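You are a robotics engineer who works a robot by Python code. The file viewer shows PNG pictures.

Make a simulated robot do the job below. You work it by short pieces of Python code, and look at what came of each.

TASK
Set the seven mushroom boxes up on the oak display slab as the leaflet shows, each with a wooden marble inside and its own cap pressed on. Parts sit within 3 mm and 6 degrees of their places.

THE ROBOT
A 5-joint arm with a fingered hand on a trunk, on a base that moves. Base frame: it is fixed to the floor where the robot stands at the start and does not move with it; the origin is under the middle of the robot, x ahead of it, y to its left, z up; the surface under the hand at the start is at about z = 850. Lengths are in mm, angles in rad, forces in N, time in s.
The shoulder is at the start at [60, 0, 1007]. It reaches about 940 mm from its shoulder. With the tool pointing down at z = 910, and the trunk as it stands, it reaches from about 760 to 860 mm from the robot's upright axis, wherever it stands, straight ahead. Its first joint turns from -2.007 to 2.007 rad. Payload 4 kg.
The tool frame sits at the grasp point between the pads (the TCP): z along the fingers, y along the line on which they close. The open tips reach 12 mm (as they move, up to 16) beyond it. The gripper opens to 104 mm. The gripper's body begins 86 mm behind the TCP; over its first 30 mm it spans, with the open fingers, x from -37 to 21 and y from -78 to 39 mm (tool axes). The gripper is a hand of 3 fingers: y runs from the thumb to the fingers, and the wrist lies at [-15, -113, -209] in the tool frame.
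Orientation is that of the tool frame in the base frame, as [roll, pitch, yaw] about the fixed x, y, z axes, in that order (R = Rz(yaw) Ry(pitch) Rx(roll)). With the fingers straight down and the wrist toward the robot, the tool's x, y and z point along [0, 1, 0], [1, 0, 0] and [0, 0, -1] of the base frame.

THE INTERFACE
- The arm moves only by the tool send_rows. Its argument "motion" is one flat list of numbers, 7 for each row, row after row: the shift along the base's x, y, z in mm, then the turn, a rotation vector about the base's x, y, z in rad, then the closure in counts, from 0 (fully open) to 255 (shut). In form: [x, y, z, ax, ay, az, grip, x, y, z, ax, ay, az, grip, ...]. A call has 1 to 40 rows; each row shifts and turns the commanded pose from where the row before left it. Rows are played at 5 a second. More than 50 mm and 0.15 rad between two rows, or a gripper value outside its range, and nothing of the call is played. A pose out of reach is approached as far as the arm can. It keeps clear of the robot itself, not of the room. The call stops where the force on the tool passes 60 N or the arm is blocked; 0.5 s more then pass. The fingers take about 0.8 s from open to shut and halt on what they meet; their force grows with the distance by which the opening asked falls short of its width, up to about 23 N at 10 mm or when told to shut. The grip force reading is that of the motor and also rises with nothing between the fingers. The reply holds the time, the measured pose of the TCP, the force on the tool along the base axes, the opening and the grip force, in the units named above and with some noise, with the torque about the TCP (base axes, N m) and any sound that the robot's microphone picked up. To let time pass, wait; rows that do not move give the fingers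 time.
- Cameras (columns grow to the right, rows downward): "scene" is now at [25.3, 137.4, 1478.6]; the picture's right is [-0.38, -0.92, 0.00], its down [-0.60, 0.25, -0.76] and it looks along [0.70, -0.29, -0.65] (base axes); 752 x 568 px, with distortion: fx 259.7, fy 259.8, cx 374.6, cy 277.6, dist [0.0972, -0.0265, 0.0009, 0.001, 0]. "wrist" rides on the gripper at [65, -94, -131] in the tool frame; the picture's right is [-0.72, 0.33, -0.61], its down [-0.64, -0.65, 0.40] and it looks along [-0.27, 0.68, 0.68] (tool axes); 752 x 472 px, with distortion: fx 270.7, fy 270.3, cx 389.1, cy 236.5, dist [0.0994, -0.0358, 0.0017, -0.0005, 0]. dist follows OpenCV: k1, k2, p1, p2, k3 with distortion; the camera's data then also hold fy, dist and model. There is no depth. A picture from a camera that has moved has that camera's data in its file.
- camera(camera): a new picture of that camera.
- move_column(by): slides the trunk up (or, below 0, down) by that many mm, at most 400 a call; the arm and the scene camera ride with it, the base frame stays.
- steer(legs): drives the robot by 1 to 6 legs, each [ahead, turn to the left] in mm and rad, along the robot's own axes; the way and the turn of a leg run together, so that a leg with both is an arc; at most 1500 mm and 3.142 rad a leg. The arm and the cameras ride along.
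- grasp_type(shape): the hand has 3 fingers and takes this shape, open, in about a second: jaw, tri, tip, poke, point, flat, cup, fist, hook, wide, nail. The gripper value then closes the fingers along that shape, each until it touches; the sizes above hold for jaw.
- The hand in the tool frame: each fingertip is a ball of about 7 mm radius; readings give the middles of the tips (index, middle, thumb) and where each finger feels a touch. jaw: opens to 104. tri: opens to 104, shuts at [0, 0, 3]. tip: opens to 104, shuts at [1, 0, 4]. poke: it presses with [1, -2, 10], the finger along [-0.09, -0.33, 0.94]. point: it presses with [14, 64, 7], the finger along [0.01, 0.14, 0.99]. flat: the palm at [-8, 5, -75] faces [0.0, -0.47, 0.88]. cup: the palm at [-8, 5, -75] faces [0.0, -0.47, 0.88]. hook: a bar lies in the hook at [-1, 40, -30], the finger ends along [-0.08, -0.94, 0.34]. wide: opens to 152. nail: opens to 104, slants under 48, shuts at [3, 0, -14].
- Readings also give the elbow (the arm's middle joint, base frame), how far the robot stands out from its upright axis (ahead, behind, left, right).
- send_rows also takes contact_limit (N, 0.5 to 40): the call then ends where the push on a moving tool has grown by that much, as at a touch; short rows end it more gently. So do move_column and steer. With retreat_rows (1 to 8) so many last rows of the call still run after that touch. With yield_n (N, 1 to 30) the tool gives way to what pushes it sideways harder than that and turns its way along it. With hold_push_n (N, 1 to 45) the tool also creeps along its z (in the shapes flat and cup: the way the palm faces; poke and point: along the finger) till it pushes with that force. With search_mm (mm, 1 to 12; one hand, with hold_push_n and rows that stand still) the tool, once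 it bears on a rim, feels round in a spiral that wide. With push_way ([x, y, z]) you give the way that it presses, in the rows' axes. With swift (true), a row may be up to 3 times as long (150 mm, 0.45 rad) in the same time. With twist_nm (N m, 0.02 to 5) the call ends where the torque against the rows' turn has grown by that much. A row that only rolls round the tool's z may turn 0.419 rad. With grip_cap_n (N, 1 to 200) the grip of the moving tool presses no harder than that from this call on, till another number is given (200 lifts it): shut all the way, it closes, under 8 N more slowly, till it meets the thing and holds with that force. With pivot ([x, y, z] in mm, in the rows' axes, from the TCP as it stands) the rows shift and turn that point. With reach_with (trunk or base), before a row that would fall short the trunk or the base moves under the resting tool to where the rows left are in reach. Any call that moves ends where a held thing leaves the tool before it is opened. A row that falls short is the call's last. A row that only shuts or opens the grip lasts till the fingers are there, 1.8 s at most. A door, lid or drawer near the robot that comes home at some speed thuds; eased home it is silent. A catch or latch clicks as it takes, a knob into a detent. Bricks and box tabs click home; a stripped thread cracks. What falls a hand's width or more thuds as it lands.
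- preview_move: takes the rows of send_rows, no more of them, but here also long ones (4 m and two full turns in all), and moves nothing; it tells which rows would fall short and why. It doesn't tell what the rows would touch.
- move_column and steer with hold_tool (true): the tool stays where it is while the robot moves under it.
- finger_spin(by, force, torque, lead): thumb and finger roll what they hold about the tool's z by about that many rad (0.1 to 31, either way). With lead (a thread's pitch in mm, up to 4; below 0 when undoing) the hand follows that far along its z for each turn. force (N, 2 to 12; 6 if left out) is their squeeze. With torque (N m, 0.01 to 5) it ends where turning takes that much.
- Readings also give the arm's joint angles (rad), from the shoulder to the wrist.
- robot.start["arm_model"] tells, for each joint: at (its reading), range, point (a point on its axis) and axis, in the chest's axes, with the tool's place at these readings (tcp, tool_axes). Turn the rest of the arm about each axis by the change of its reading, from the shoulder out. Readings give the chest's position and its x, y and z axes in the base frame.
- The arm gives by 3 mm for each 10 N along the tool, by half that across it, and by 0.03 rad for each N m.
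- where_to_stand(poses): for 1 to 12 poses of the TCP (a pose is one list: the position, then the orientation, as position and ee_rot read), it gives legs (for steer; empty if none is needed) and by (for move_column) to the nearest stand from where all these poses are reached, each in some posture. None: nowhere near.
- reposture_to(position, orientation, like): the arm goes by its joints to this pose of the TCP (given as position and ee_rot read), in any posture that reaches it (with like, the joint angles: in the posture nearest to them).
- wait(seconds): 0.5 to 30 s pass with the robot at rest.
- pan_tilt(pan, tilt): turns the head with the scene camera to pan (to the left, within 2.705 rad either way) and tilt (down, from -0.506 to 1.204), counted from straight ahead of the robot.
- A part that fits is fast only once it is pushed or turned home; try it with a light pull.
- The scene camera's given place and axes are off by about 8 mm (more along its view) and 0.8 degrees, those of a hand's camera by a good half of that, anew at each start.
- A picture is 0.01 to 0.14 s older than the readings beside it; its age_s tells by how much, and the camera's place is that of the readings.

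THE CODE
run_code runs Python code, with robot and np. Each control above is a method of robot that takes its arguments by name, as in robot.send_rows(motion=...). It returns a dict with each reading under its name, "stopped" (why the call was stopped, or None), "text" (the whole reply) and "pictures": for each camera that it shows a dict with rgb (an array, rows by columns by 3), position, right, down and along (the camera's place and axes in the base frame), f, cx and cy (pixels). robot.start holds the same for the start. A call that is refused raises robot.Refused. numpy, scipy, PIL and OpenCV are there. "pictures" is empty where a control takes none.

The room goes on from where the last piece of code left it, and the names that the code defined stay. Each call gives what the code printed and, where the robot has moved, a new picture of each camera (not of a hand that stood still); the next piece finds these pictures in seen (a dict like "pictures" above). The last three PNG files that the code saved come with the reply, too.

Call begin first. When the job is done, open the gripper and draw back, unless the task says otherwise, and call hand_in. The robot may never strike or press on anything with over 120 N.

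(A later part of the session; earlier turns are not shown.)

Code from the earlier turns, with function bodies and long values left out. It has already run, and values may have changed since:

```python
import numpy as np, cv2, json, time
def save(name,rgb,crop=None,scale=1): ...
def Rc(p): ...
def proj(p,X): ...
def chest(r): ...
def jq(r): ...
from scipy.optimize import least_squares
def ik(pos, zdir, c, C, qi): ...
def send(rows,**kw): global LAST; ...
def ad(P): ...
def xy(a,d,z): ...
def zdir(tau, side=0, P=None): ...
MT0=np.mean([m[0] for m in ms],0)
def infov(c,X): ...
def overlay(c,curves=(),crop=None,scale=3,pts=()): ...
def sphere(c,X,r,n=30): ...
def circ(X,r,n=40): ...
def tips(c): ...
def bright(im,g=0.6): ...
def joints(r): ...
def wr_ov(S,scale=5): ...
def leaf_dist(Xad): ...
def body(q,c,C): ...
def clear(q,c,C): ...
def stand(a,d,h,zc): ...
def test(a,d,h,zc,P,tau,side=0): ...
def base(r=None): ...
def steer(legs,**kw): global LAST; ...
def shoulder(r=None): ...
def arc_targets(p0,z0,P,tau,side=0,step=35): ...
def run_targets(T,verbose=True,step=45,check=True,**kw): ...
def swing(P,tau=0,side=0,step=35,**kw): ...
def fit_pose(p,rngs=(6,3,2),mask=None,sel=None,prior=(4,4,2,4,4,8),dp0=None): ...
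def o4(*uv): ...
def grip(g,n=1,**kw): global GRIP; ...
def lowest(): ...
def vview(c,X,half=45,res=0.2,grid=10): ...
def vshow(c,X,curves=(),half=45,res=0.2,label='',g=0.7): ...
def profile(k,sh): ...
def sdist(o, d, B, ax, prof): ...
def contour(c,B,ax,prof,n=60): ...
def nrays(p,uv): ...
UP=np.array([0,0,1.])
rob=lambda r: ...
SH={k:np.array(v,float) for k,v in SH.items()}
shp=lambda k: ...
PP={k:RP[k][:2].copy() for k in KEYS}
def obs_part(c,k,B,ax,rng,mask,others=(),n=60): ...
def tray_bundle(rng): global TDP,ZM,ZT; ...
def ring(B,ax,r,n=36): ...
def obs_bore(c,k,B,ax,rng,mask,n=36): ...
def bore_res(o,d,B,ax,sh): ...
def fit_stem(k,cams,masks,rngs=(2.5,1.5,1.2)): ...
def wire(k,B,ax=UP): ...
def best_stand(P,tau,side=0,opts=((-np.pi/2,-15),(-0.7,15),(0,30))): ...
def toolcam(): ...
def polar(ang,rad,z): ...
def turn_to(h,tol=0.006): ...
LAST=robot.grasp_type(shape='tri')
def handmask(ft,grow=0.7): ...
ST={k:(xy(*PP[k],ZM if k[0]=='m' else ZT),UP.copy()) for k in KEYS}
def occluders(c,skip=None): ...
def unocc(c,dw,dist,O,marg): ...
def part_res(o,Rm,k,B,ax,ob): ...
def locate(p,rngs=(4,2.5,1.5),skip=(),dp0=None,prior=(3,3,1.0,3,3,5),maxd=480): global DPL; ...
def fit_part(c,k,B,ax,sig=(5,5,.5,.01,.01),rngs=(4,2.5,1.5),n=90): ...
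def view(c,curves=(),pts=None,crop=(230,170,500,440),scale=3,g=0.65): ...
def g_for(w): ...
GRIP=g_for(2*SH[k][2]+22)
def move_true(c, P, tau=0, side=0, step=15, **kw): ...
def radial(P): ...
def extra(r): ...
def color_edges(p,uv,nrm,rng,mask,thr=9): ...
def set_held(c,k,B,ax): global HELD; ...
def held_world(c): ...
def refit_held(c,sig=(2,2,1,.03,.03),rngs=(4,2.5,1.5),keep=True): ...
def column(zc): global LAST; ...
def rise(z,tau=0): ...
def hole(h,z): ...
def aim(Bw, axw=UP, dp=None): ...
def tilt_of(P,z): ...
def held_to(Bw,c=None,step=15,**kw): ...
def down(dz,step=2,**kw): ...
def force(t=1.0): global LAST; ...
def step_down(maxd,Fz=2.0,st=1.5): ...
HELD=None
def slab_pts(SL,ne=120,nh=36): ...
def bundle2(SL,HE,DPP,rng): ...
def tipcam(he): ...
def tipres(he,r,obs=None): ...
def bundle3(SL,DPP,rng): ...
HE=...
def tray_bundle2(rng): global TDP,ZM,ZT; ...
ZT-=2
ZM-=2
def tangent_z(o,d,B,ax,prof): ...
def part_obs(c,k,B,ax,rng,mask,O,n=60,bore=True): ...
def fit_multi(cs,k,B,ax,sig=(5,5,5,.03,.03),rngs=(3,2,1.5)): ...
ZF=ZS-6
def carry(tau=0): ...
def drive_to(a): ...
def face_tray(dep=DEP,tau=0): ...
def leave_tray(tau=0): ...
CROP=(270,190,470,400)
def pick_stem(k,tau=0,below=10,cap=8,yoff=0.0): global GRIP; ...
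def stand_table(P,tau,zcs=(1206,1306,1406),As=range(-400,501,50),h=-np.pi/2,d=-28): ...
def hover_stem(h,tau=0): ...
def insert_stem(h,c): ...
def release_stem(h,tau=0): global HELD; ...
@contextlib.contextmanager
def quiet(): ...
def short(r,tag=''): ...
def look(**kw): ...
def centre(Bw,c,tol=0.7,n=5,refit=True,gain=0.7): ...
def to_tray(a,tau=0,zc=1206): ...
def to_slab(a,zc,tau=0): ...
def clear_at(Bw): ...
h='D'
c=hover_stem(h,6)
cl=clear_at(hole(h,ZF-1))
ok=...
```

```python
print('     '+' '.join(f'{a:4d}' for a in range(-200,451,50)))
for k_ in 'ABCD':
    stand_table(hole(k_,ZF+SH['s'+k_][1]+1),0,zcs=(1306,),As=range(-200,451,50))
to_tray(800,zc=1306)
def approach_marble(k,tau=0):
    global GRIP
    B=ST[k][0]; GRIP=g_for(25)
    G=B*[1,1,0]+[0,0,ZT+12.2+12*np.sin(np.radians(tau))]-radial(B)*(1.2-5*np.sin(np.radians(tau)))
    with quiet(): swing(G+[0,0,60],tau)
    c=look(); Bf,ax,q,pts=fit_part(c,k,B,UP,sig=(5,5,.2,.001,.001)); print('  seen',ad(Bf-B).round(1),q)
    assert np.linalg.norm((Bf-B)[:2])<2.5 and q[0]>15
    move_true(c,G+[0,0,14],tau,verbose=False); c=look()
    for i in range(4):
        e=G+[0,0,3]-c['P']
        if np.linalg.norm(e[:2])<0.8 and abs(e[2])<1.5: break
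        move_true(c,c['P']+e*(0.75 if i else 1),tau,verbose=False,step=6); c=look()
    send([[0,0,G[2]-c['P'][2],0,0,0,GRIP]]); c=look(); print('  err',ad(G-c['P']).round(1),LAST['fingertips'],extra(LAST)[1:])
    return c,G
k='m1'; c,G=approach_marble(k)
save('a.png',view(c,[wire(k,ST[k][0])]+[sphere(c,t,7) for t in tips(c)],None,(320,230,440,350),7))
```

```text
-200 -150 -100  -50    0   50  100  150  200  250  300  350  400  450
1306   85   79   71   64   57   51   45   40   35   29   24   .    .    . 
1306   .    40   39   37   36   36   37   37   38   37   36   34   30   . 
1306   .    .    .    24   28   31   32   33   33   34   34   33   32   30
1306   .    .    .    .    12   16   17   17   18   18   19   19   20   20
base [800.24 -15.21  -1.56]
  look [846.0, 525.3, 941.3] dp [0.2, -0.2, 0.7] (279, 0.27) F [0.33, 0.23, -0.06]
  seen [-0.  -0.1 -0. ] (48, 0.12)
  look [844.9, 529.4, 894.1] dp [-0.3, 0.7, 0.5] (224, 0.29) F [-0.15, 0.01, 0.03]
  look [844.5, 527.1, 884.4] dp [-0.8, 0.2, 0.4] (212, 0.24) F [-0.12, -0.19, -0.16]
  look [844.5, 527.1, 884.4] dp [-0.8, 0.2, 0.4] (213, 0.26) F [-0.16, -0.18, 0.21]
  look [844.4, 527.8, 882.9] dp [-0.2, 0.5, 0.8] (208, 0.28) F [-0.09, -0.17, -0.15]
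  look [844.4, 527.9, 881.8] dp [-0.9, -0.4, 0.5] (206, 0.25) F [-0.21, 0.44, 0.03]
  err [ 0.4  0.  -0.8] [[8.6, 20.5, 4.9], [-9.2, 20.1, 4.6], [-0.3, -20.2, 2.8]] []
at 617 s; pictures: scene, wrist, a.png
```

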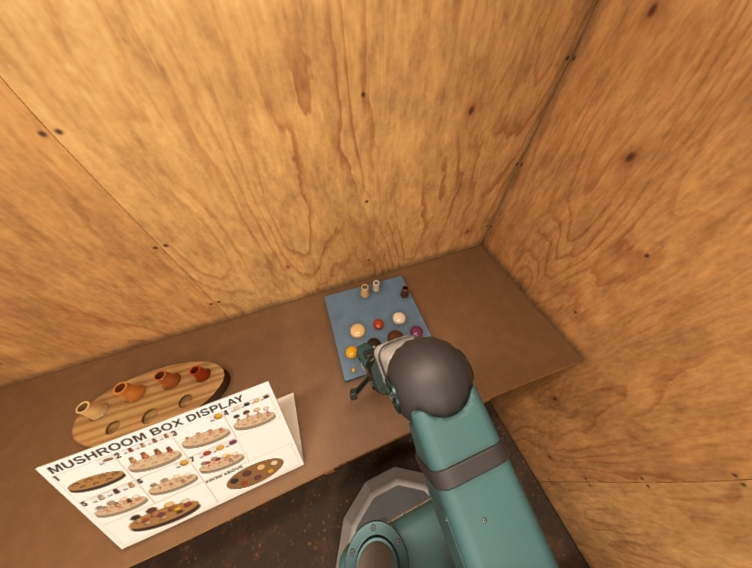

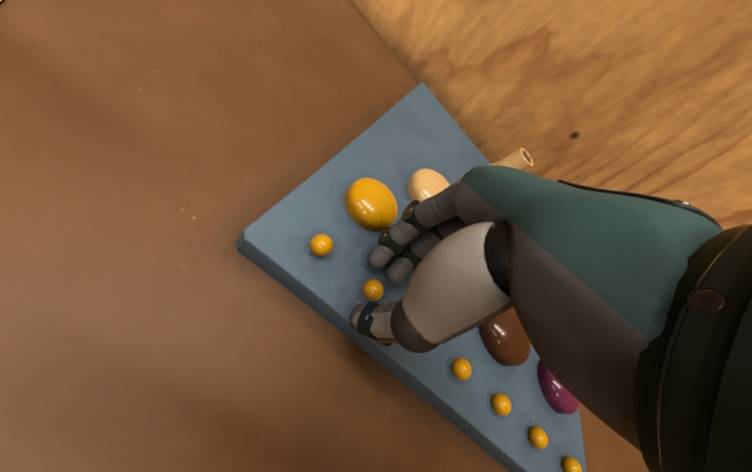

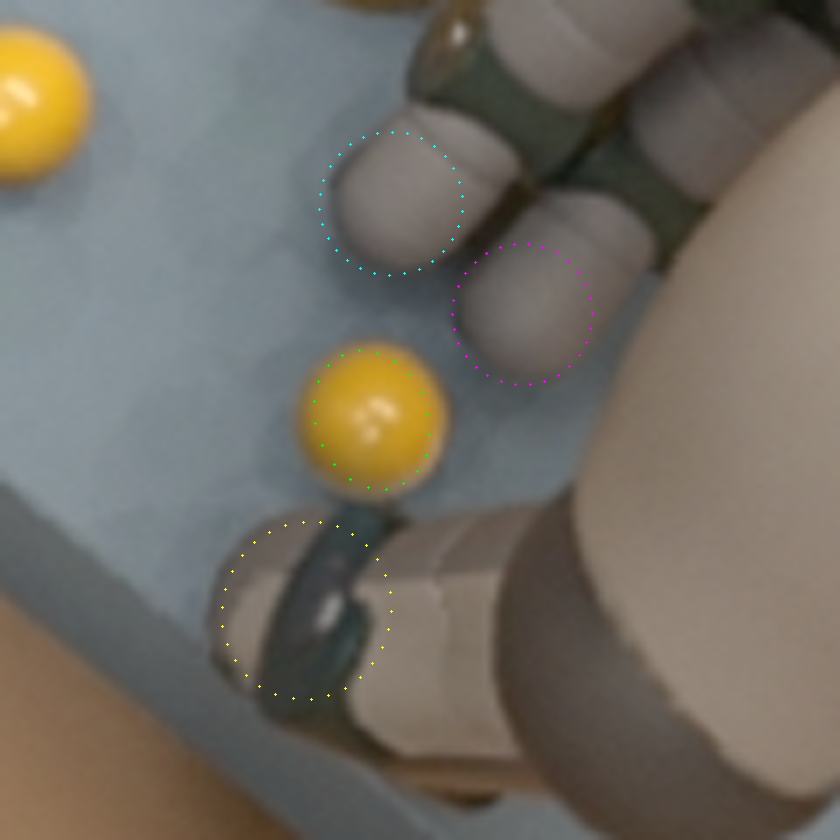

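```python
F0=force(0.8)
for i in range(4):
    send([[0,0,-1,0,0,0,GRIP]]); F=force(0.6); print(LAST['position'],F-F0,extra(LAST)[1:])
    if F[2]-F0[2]>0.9: break
c=look()
send([[0,0,1,0,0,0,GRIP]]); c=look()
r=grip(255,4,grip_cap_n=4); short(r); print(extra(r))
c=look(skip=(k,)); v1=view(c,[sphere(c,t,7) for t in tips(c)],None,(320,230,440,350),7)
send([[0,0,4,0,0,0,GRIP]]*4); c=look(skip=(k,)); short(LAST); print(extra(LAST))
save('a.png',np.hstack([v1,view(c,[sphere(c,t,7) for t in tips(c)],None,(320,230,440,350),7)]))
```

```text
[774.1, -628.5, 880.7] [-0.56  0.1   0.01] []
[772.4, -628.1, 881.0] [ 0.6  -0.52  2.22] ['touch: [-, -, [4.1, -23.5, 12.4]]']
  look [844.0, 527.5, 880.4] dp [0.1, 0.5, -0.6] (207, 0.28) F [0.47, -0.03, 2.28]
  look [844.7, 527.5, 880.3] dp [-0.5, 1.5, -0.4] (209, 0.27) F [0.23, 0.52, 2.5]
 t 622.9 z 880.7 F [0.18, -0.02, 2.73] open 6.7 gf 3.8  
['fingertips: [[9.0, 7.1, 4.1], [-8.9, 4.8, 2.6], [-0.3, -17.1, 3.4]]', 'touch: [[5.9, 2.3, 4.6], [-4.2, 1.4, 4.5], [1.7, -13.4, 7.2]]', "joints allow a turn about the tool's z of: [0.0, 0.0]"]
  look [844.1, 527.1, 880.5] dp [-1.0, -0.3, -0.2] (189, 0.26) F [-0.27, 0.31, 2.05]
  look [844.7, 528.1, 895.8] dp [0.3, -0.6, 0.7] (207, 0.29) F [-0.51, -0.28, 0.05]
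 t 625.2 z 895.1 F [-0.51, -0.28, 0.05] open 5.1 gf 3.4  
['fingertips: [[7.9, 5.1, 3.2], [-7.7, 4.2, 3.2], [0.0, -16.3, 3.1]]', 'touch: [[4.7, 2.7, 4.8], [-4.1, 0.9, 3.9], [0.7, -10.0, 4.5]]']
at 625 s; pictures: scene, wrist, a.png
```

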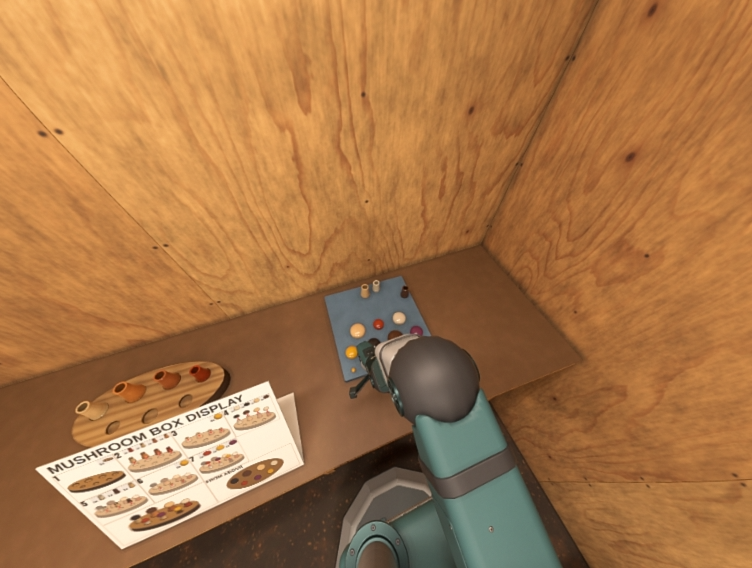

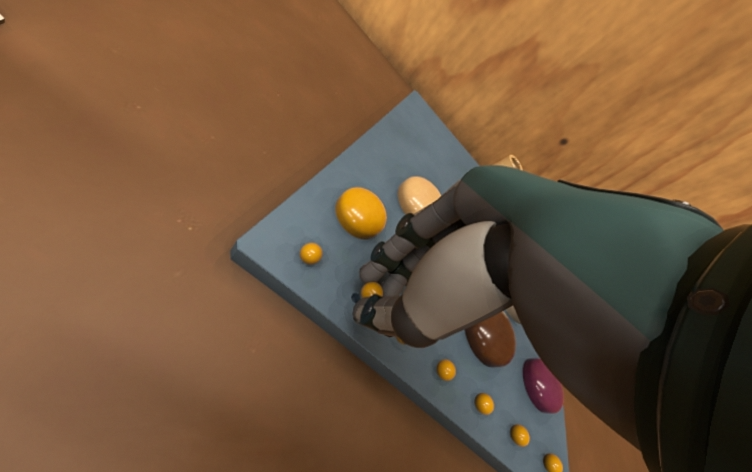

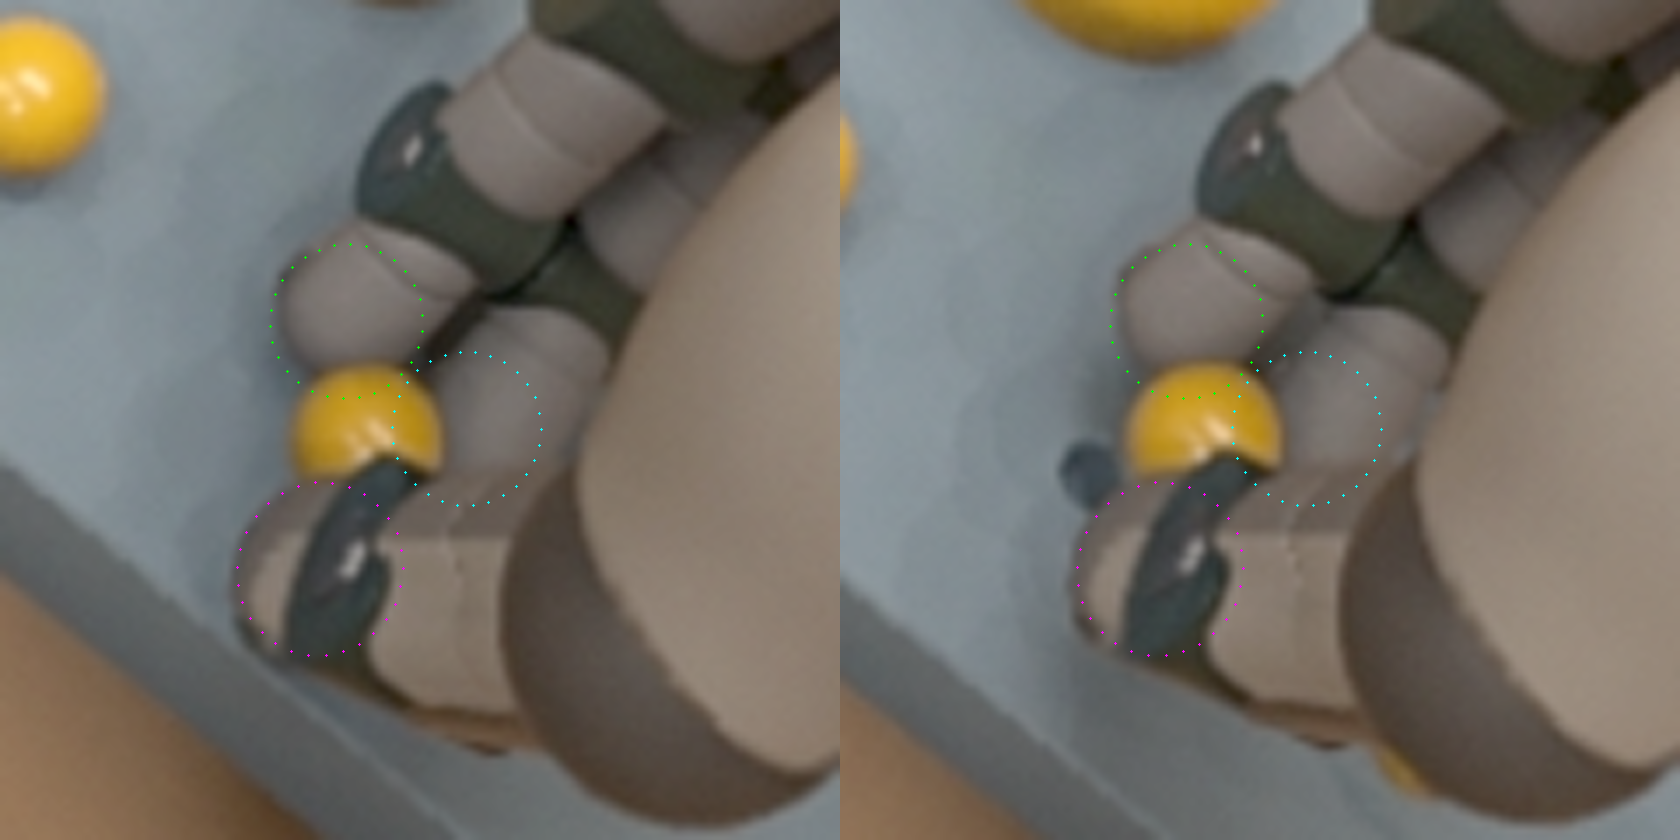

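```python
FULL=np.ones((472,752),np.uint8)
def held_marble(c,k,zc=5.6,show=True):
    global HELD
    a=c['rgb'].astype(int); yel=((a[...,0]-a[...,2]>0.55*a[...,0])&(a[...,1]>0.58*a[...,0])&(a[...,0]>50))
    ft=np.array(c['m']['fingertips']); M=np.array([0,ft[2,1]+12.7,zc]); r=SH['m'][0]; tc=toolcam(); q=dict(tc); q['rgb']=c['rgb']; q.pop('cf',None)
    for rng in (4,2.5,1.5):
        X=sphere(tc,M,r,60); uv=proj(tc,X); n=uv-proj(tc,M); n/=np.linalg.norm(n,axis=1)[:,None]
        e,ok=color_edges(q,uv,n,rng,FULL); ok&=n[:,1]<0.15
        if ok.sum()<8: print('  marble not seen'); return None
        d=nrays(tc,e[ok])@Rc(tc).T
        def f(x):
            v=x-tc['position']; return np.r_[rob((np.linalg.norm(v-(d@v)[:,None]*d,axis=1)-r)/.3),(x[2]-zc)/.1]
        o=least_squares(f,M); M=o.x
    ST.pop(k,None); HELD=(k,M+[0,0,r],np.array([0,0,-1.]))
    print('  marble in tool',M.round(1),ok.sum(),np.sqrt(np.mean(o.fun**2)).round(2),'by thumb',round(ft[2,1]+12.7,1))
    c['mv']=view(q,[sphere(tc,M,r)],e[ok],(320,230,440,350),6); return M
M=held_marble(c,k); v1=c['mv']
def marble_world(c): return c['P']+c['R']@(HELD[1]-[0,0,SH['m'][0]])
def stem_top(h): return ST['s'+h][0]+UP*SH['s'+h][1]
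def marble_to(Mw,c,tau=0,**kw):
    # put the marble's centre at Mw
    c_,C_=chest(LAST); P=np.array(Mw,float)
    for _ in range(3):
        q,R,e=ik(P,zdir(tau,0,P),c_,C_,jq(LAST)); P=Mw-R@(HELD[1]-[0,0,SH['m'][0]])
    if c is not None: P=P-c['dp'][:3]
    return run_targets([(P,zdir(tau,0,P))],**kw)
def hover_marble(h,tau=0):
    k=HELD[0]; T=stem_top(h)
    with quiet(): swing(T*[1,1,0]+[0,0,1200],tau,step=30); marble_to(T+UP*70,None,tau,step=25)
    c=look(); M=held_marble(c,k); assert M is not None
    Bf,ax,q,pts=fit_part(c,'s'+h,*ST['s'+h],sig=(3,3,.2,.001,.001),rngs=(3,1.5)); print('  stem',ad(Bf-ST['s'+h][0]).round(1),q)
    marble_to(T+UP*22,c,tau,step=15,verbose=False); c=look()
    Z=T+UP*(9.5+12*np.sin(np.radians(tau)))
    for i in range(5):
        M=held_marble(c,k); Mw=marble_world(c); e=Mw-Z; print('   err',ad(e).round(1))
        if (np.linalg.norm(e[:2])<0.8 and abs(e[2])<1.3) or i==4: break
        marble_to(Mw-e*(0.75 if i else 1),c,tau,step=6,verbose=False); c=look()
    print('  clearance',clear(jq(LAST),*chest(LAST)),extra(LAST))
    save('a.png',np.hstack([c['mv'],view(c,[wire('s'+h,*ST['s'+h]),sphere(c,marble_world(c),6.5)],None,(310,230,430,350),6)])); return c
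with quiet(): rise(1000)
to_slab(100,1306); h='A'; c=hover_marble(h)
```

```text
marble in tool [ 0.2 -2.1  5.6] 33 0.26 by thumb -3.6
base [ 98.4  -12.67  -1.56] open 4.7
  look [97.0, 691.0, 1021.8] dp [-1.3, 0.0, 0.0] (135, 0.49) F [-0.34, -0.36, 0.13]
  marble in tool [ 0.1 -2.3  5.6] 33 0.64 by thumb -2.2
  stem [ 0.1 -0.1  0. ] (80, 0.47)
  look [93.7, 686.5, 975.4] dp [-0.4, 0.3, -0.5] (110, 0.6) F [0.26, -0.37, -0.06]
  marble in tool [ 0.1 -2.3  5.6] 33 0.62 by thumb -2.2
   err [-2.2 -2.7 14. ]
  look [97.7, 689.8, 961.6] dp [-0.4, 0.5, -0.2] (106, 0.59) F [0.07, 0.11, -0.19]
  marble in tool [ 0.5 -1.9  5.6] 33 0.76 by thumb -2.2
   err [1.4 1.  0.2]
  look [97.0, 688.2, 961.1] dp [-0.0, 0.8, 0.8] (104, 0.59) F [0.27, 0.3, 0.0]
  marble in tool [ 0.6 -2.   5.6] 33 0.8 by thumb -2.2
   err [ 0.6 -0.7 -0.3]
  look [96.1, 689.3, 961.1] dp [-1.6, 0.7, -1.1] (105, 0.6) F [-0.08, -0.14, 0.39]
  marble in tool [ 0.6 -2.   5.6] 33 0.76 by thumb -2.2
   err [-0.3  0.4 -0.3]
  clearance (np.float64(55.35695631598404), 'fore') ['fingertips: [[10.1, 5.4, 3.0], [-8.2, 4.4, 3.7], [0.3, -14.9, 3.5]]', 'touch: [[5.7, 2.6, 5.2], [-3.8, 0.7, 3.8], [1.0, -8.9, 4.0]]']
at 645 s; pictures: scene, wrist, a.png
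```

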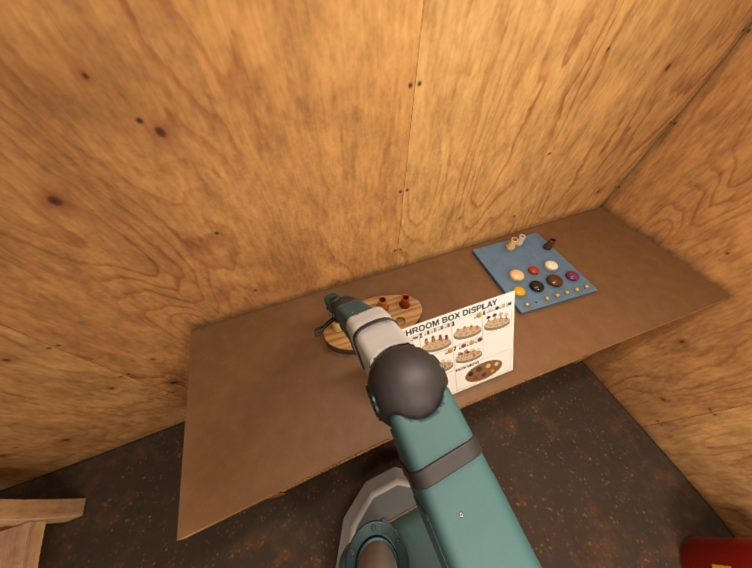

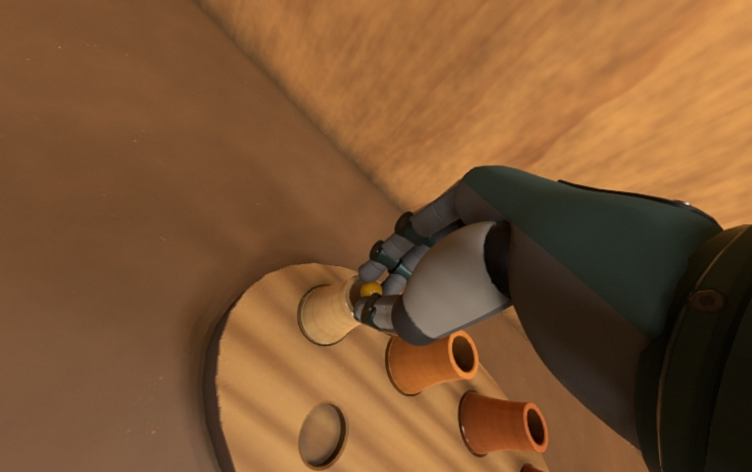

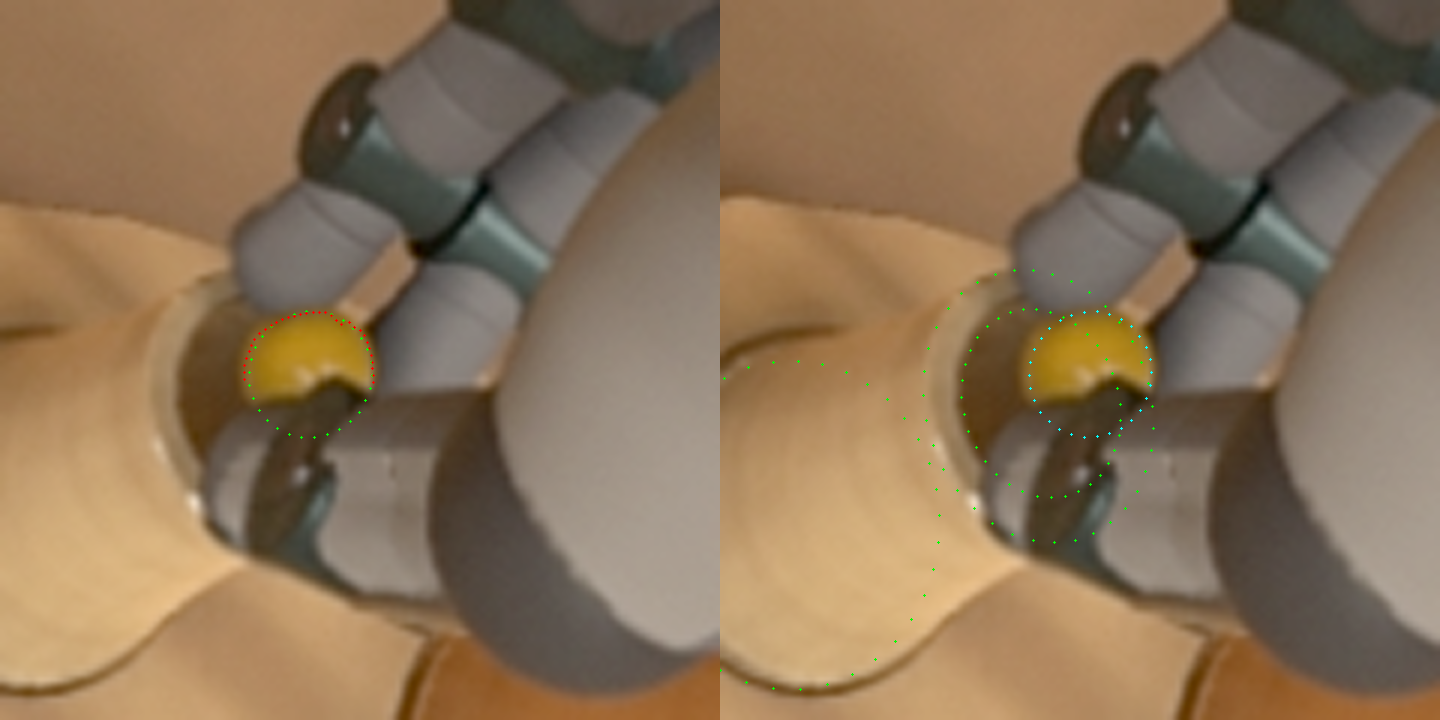

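```python
def drop_marble(h,tau=0):
    global HELD,GRIP
    send([[0,0,-1,0,0,0,GRIP]])
    for g in (240,228,215,200):
        r=grip(g,2); print(g,r['opening'],r['grip_force'],extra(r)[:3] if g in (228,200) else '',r['stopped'] or '')
    HELD=None; c=look(); v=view(c,[],None,(310,230,430,350),5)
    move_true(c,c['P']+[0,0,45],tau,verbose=False); return v
def look_into(h,back=15,H=200,tau=0):
    T=stem_top(h); c_,C_=chest(LAST); cam=MT0+HE[:3]
    for bk in (back,back+15,back+30):
        try:
            Cw=T+UP*H-radial(T)*bk; P=Cw+radial(T)*90-UP*134
            for _ in range(3):
                q,R,e=ik(P,zdir(tau,0,P),c_,C_,jq(LAST)); P=Cw-R@cam
            swing(P,tau,verbose=False); break
        except RuntimeError as ex: print(ex)
    c=look(); im,pj,el=vview(c,T,25,50/600); return c,bright(im,0.5)
v1=drop_marble(h); c,v2=look_into(h)
save('a.png',np.hstack([v1,v2[:600,:600]]))
```

```text
240 5.8 0.1  
228 11.1 0.1 ['fingertips: [[8.4, 11.6, 4.1], [-7.9, 11.8, 4.3], [1.0, -14.5, 3.1]]', "joints allow a turn about the tool's z of: [0.0, 0.0]"] 
215 15.3 0.1  
200 20.9 0.0 ['fingertips: [[9.1, 17.6, 3.3], [-8.3, 18.5, 4.1], [0.3, -19.0, 3.2]]', "joints allow a turn about the tool's z of: [0.0, 0.0]"] 
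  look [96.0, 690.2, 959.8] dp [-0.2, 0.9, -0.9] (104, 0.56) F [0.21, -0.57, 0.07]
  look [160.5, 768.1, 1013.3] dp [0.6, 0.1, 0.1] (76, 0.28) F [0.08, 0.18, 0.17]
at 652 s; pictures: scene, wrist, a.png
```

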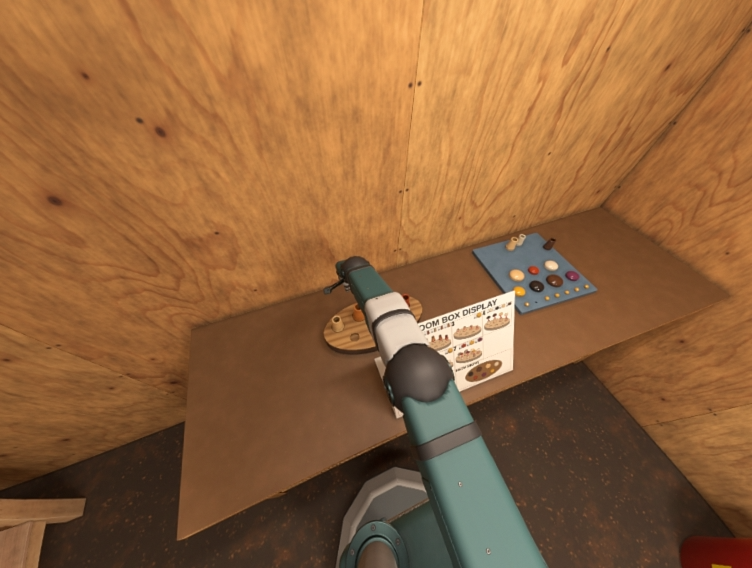

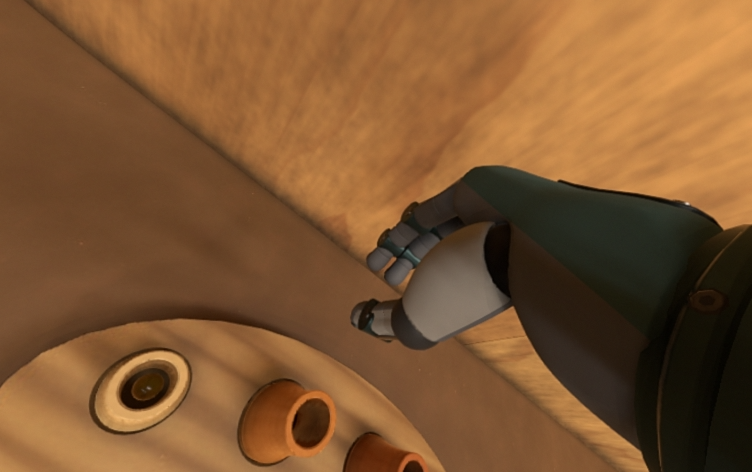

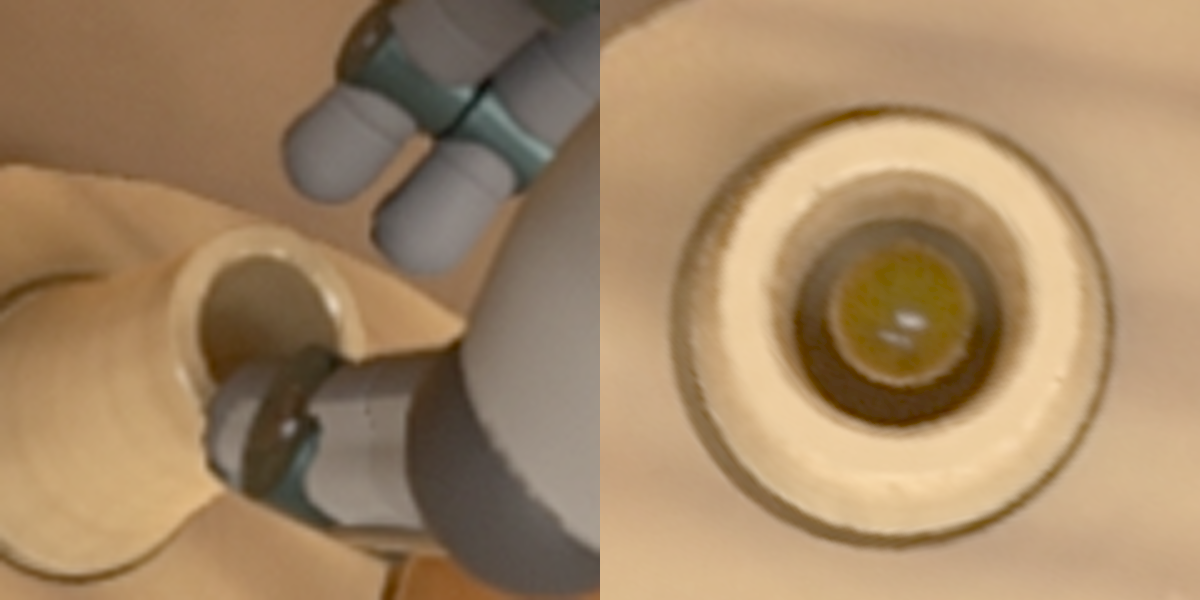

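```python
def approach_marble(k,tau=0):
    global GRIP
    B=ST[k][0]; GRIP=g_for(25)
    G=B*[1,1,0]+[0,0,ZT+13.0+12*np.sin(np.radians(tau))]-radial(B)*(1.0-5*np.sin(np.radians(tau)))
    with quiet():
        swing(G+[0,0,60],tau); c=look()
    Bf,ax,q,pts=fit_part(c,k,B,UP,sig=(5,5,.2,.001,.001)); print('  seen',ad(Bf-B).round(1),q)
    assert np.linalg.norm((Bf-B)[:2])<2.5 and q[0]>15
    with quiet():
        move_true(c,G+[0,0,14],tau); c=look()
        for i in range(4):
            e=G+[0,0,2.5]-c['P']
            if np.linalg.norm(e[:2])<0.9 and abs(e[2])<1.2: break
            move_true(c,c['P']+e*(0.75 if i else 1),tau,step=6); c=look()
        for i in range(3):
            dz=G[2]-c['P'][2]
            if abs(dz)<0.6: break
            send([[0,0,dz,0,0,0,GRIP]]); c=look()
    print('  err',ad(G-c['P']).round(1),LAST['mean force'],extra(LAST)[1:])
    return c,G
def pick_marble(k,tau=0):
    c,G=approach_marble(k,tau)
    r=grip(255,4,grip_cap_n=4); short(r)
    send([[0,0,4,0,0,0,GRIP]]*4); c=look(skip=(k,)); print(extra(LAST))
    M=held_marble(c,k); assert M is not None and LAST['opening']>2
    save('b.png',c['mv'])
    with quiet(): rise(1000,tau)
to_tray(790,zc=1306); pick_marble('m0')
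to_slab(150,1306); h='B'; c=hover_marble(h)
```

```text
base [777.84 -12.4   -1.56]
  seen [-0. -0. -0.] (48, 0.12)
  err [ 1.8  0.8 -0.4] [0.14, 0.26, -0.24] []
 t 671.9 z 883.5 F [-0.15, -0.19, 0.6] open 2.1 gf 3.3  
  look [799.2, 531.0, 894.8] dp [-0.6, 0.3, -0.8] (139, 0.25) F [0.3, 0.13, 0.19]
['fingertips: [[9.0, 4.3, 3.5], [-9.3, 6.2, 2.9], [-0.1, -4.9, 2.1]]']
  marble in tool [1.8 8.7 5.6] 13 0.72 by thumb 7.8
Traceback (most recent call last):
  File "code61", line 29, in <module>
    to_tray(790,zc=1306); pick_marble('m0')
                          ~~~~~~~~~~~^^^^^^
  File "code61", line 26, in pick_marble
    M=held_marble(c,k); assert M is not None and LAST['opening']>2
                               ^^^^^^^^^^^^^^^^^^^^^^^^^^^^^^^^^^^
AssertionError
at 674 s; pictures: scene, wrist
```

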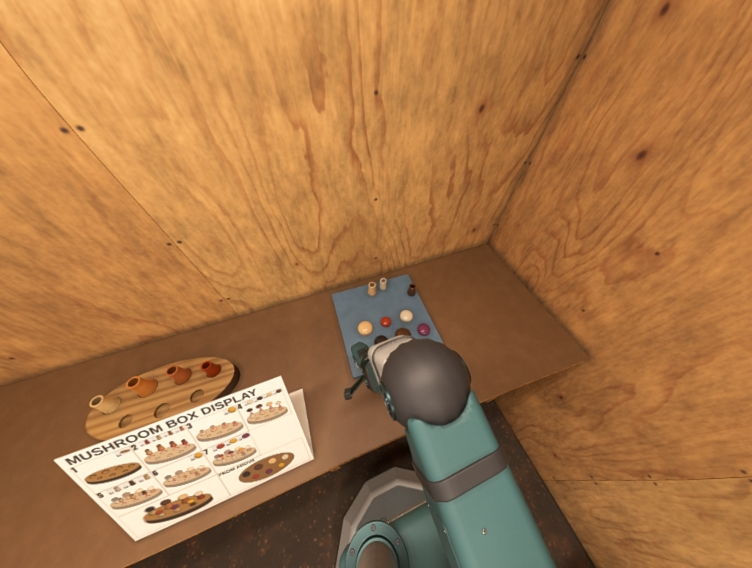

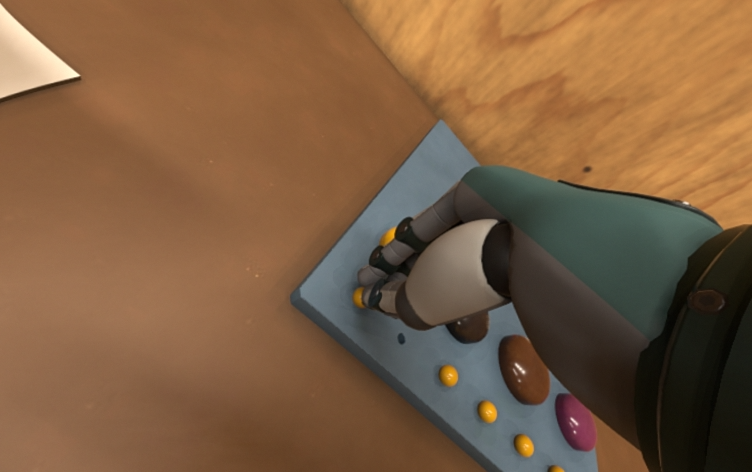

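```python
HELD=None; ST['m0']=(xy(*PP['m0'],ZM),UP.copy())
send([[0,0,10,0,0,0,GRIP]]*3); grip(g_for(25),2)
c=look(skip=('m0',)); Bf,ax,q,pts=fit_part(c,'m0',*ST['m0'],sig=(5,5,.2,.001,.001)); print(ad(Bf-ST['m0'][0]),q)
save('a.png',view(c,[wire('m0',Bf)],pts,CROP,4))
```

```text
look [800.4, 531.2, 923.9] dp [0.6, 0.2, -0.1] (175, 0.28) F [0.3, -0.02, 0.07]
[-0.13 -0.06  0.  ] (45, 0.09)
at 677 s; pictures: scene, wrist, a.png
```

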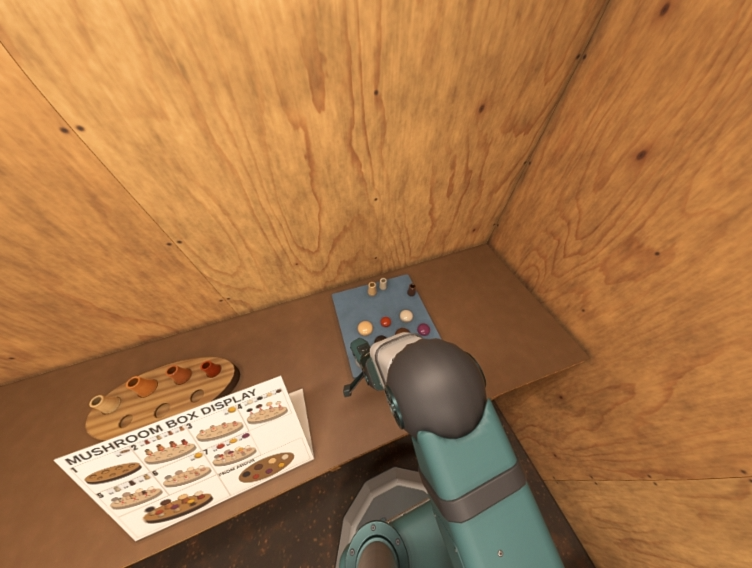

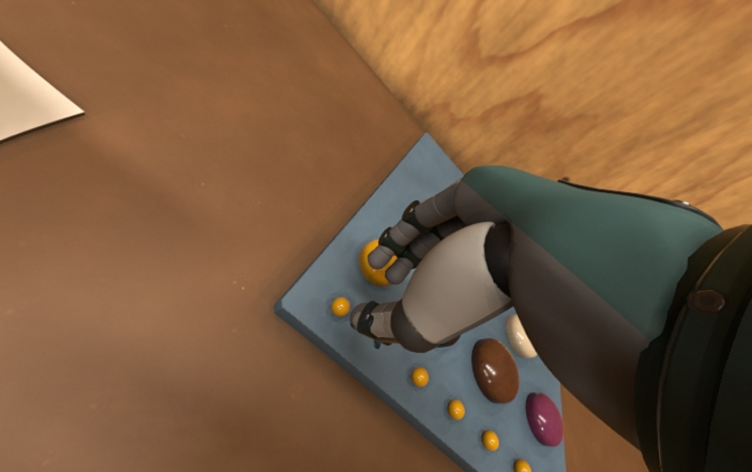

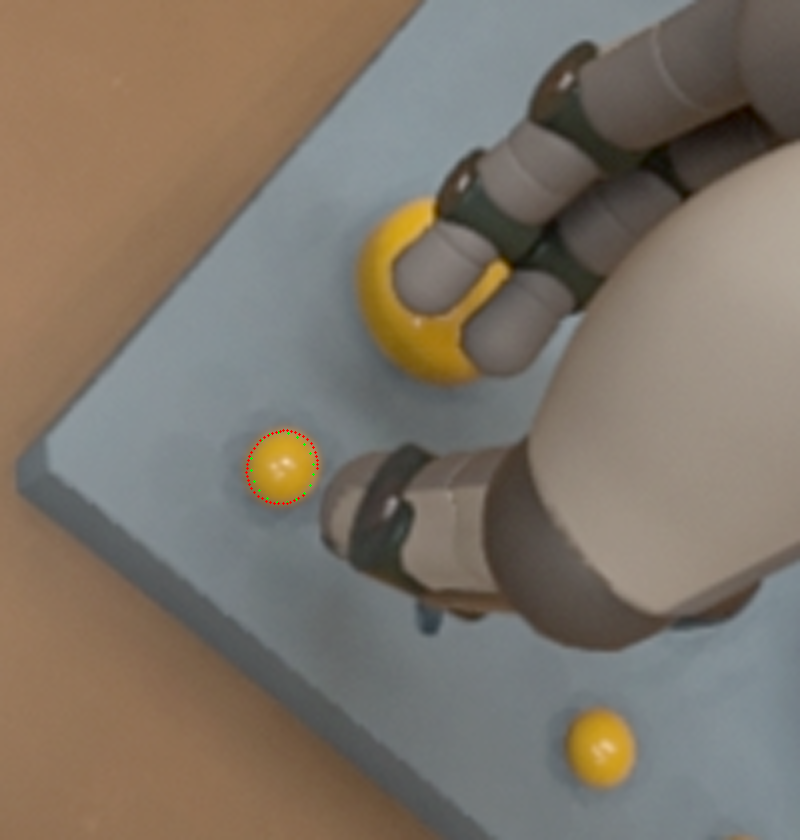

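```python
def approach_marble(k,tau=2):
    global GRIP
    B=ST[k][0]; GRIP=g_for(22)
    G=B*[1,1,0]+[0,0,ZT+12.0]-radial(B)*(0.3-5*np.sin(np.radians(tau)))
    with quiet():
        swing(G+[0,0,45],tau); c=look()
    Bf,ax,q,pts=fit_part(c,k,B,UP,sig=(5,5,.2,.001,.001)); print('  seen',ad(Bf-B).round(1),q)
    assert np.linalg.norm((Bf-B)[:2])<2.5 and q[0]>15
    with quiet():
        move_true(c,G+[0,0,14],tau); c=look()
        for i in range(6):
            e=G+[0,0,2.0]-c['P']
            if np.linalg.norm(e[:2])<0.8 and abs(e[2])<1.0: break
            move_true(c,c['P']+e*(0.75 if i else 1),tau,step=6); c=look()
    F0=force(1.0)
    for i in range(6):
        send([[0,0,-0.8,0,0,0,GRIP]]); F=force(0.8)-F0
        if F[2]>0.9: break
    c=look(); print('  err',ad(G-c['P']).round(1),F,extra(LAST))
    return c,G
def pick_marble(k,tau=2):
    c,G=approach_marble(k,tau)
    r=grip(255,4,grip_cap_n=4); short(r); print(extra(r)[:2])
    send([[0,0,3,0,0,0,GRIP]]*5); c=look(skip=(k,)); print(extra(LAST))
    assert LAST['opening']>2.5 and 'touch' in LAST['text']
    M=held_marble(c,k); assert M is not None
    save('b.png',c['mv'])
    with quiet(): rise(1000,tau)
pick_marble('m0')
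```

```text
seen [-0. -0. -0.] (51, 0.08)
  look [801.2, 530.7, 881.3] dp [0.2, 1.5, 0.7] (137, 0.27) F [0.31, -0.42, 1.27]
  err [-0.4  0.2 -0.5] [0.1  0.13 1.11] ['fingertips: [[8.8, 16.6, 5.3], [-9.4, 17.3, 4.0], [-0.1, -18.9, 2.4]]', 'touch: [[5.8, 19.0, 12.3], -, -]']
 t 688.7 z 880.3 F [0.73, 0.14, 2.36] open 3.9 gf 4.5  
['fingertips: [[10.9, 6.5, 4.6], [-8.7, 8.1, 4.1], [0.0, -13.3, 2.7]]', 'touch: [[6.6, 6.1, 7.9], [-4.3, 4.1, 5.6], [0.1, -7.3, 5.0]]']
  look [800.8, 531.1, 895.5] dp [-0.3, 1.4, 0.2] (139, 0.29) F [-0.04, 0.01, 0.28]
['fingertips: [[9.4, 7.0, 4.3], [-8.7, 8.1, 4.1], [0.0, -13.3, 2.7]]', 'touch: [[5.8, 4.3, 6.0], [-4.0, 3.9, 5.5], [0.2, -7.3, 4.5]]']
  marble in tool [ 0.1 -0.8  5.6] 32 0.66 by thumb -0.6
at 692 s; pictures: scene, wrist, b.png
```

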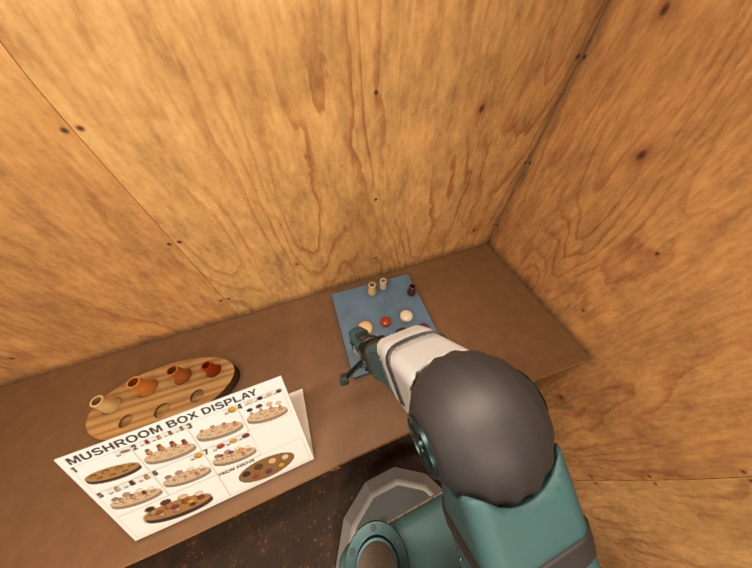

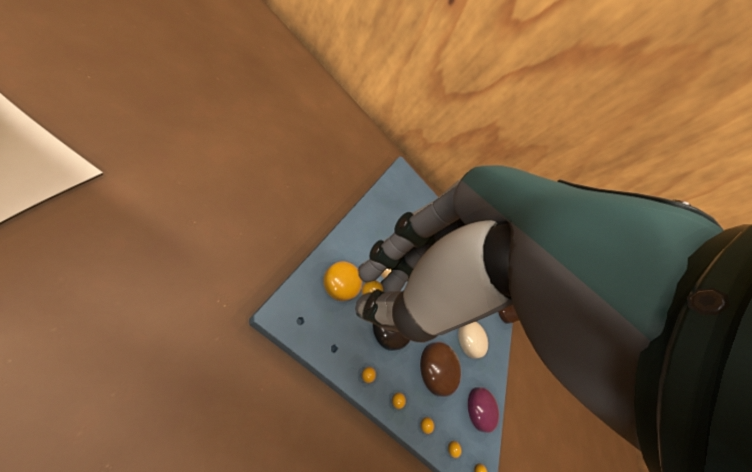

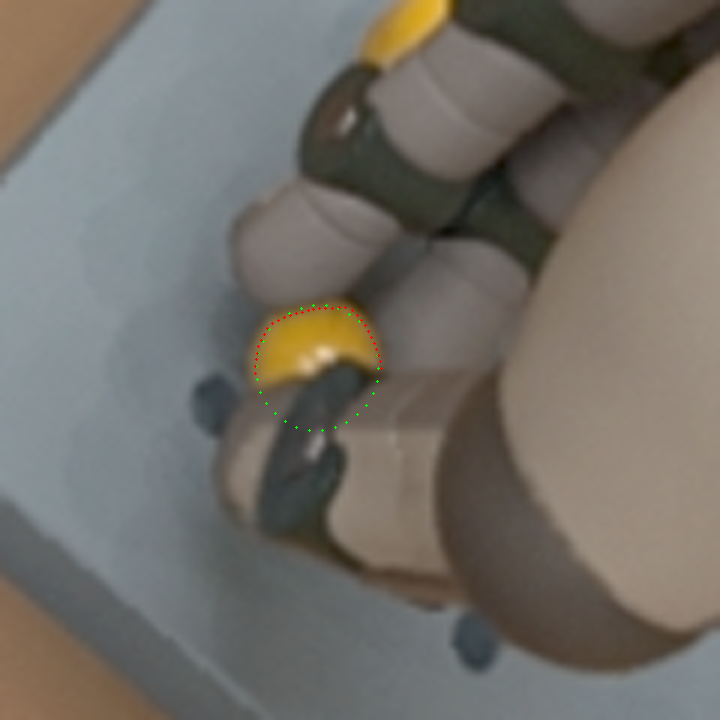

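```python
c=look(); M1=held_marble(c,'m0',6.5); v1=c['mv']; print(extra(LAST),LAST['opening'])
for i in range(3):
    send([[0,0,12,0,0,0,GRIP],[0,0,-12,0,0,0,GRIP]]*4); force(3); print(extra(LAST)[:2],LAST['opening'],LAST['grip_force'])
c=look(); M2=held_marble(c,'m0',6.5)
save('a.png',np.hstack([v1,c['mv']]))
```

```text
look [801.7, 530.6, 998.7] dp [1.3, -0.6, 0.6] (234, 0.33) F [0.29, 0.25, -0.32]
  marble in tool [-0.4 -0.2  6.5] 32 0.52 by thumb -0.6
['fingertips: [[9.4, 7.0, 4.3], [-8.7, 8.1, 4.1], [0.0, -13.3, 2.7]]', 'touch: [[5.8, 3.9, 5.8], [-4.7, 4.2, 5.1], [-0.3, -7.5, 4.8]]'] 3.9
['fingertips: [[9.4, 7.0, 4.3], [-8.7, 8.1, 4.1], [0.0, -13.3, 2.7]]', 'touch: [[6.8, 3.9, 5.5], [-5.2, 3.3, 5.8], [-0.4, -7.5, 5.2]]'] 2.4 3.8
['fingertips: [[9.2, 2.5, 3.5], [-8.6, 3.0, 3.6], [0.1, -5.8, 3.4]]', 'heard: thud'] 0.0 3.7
['fingertips: [[9.2, 2.5, 3.5], [-8.6, 3.0, 3.6], [0.1, -5.8, 3.4]]'] 0.0 3.9
  look [802.5, 531.6, 1003.4] dp [-1.0, 0.9, -0.3] (240, 0.3) F [0.26, 0.09, 0.16]
  marble in tool [0.8 6.8 6.5] 15 0.75 by thumb 6.9
at 709 s; pictures: scene, wrist, a.png
```

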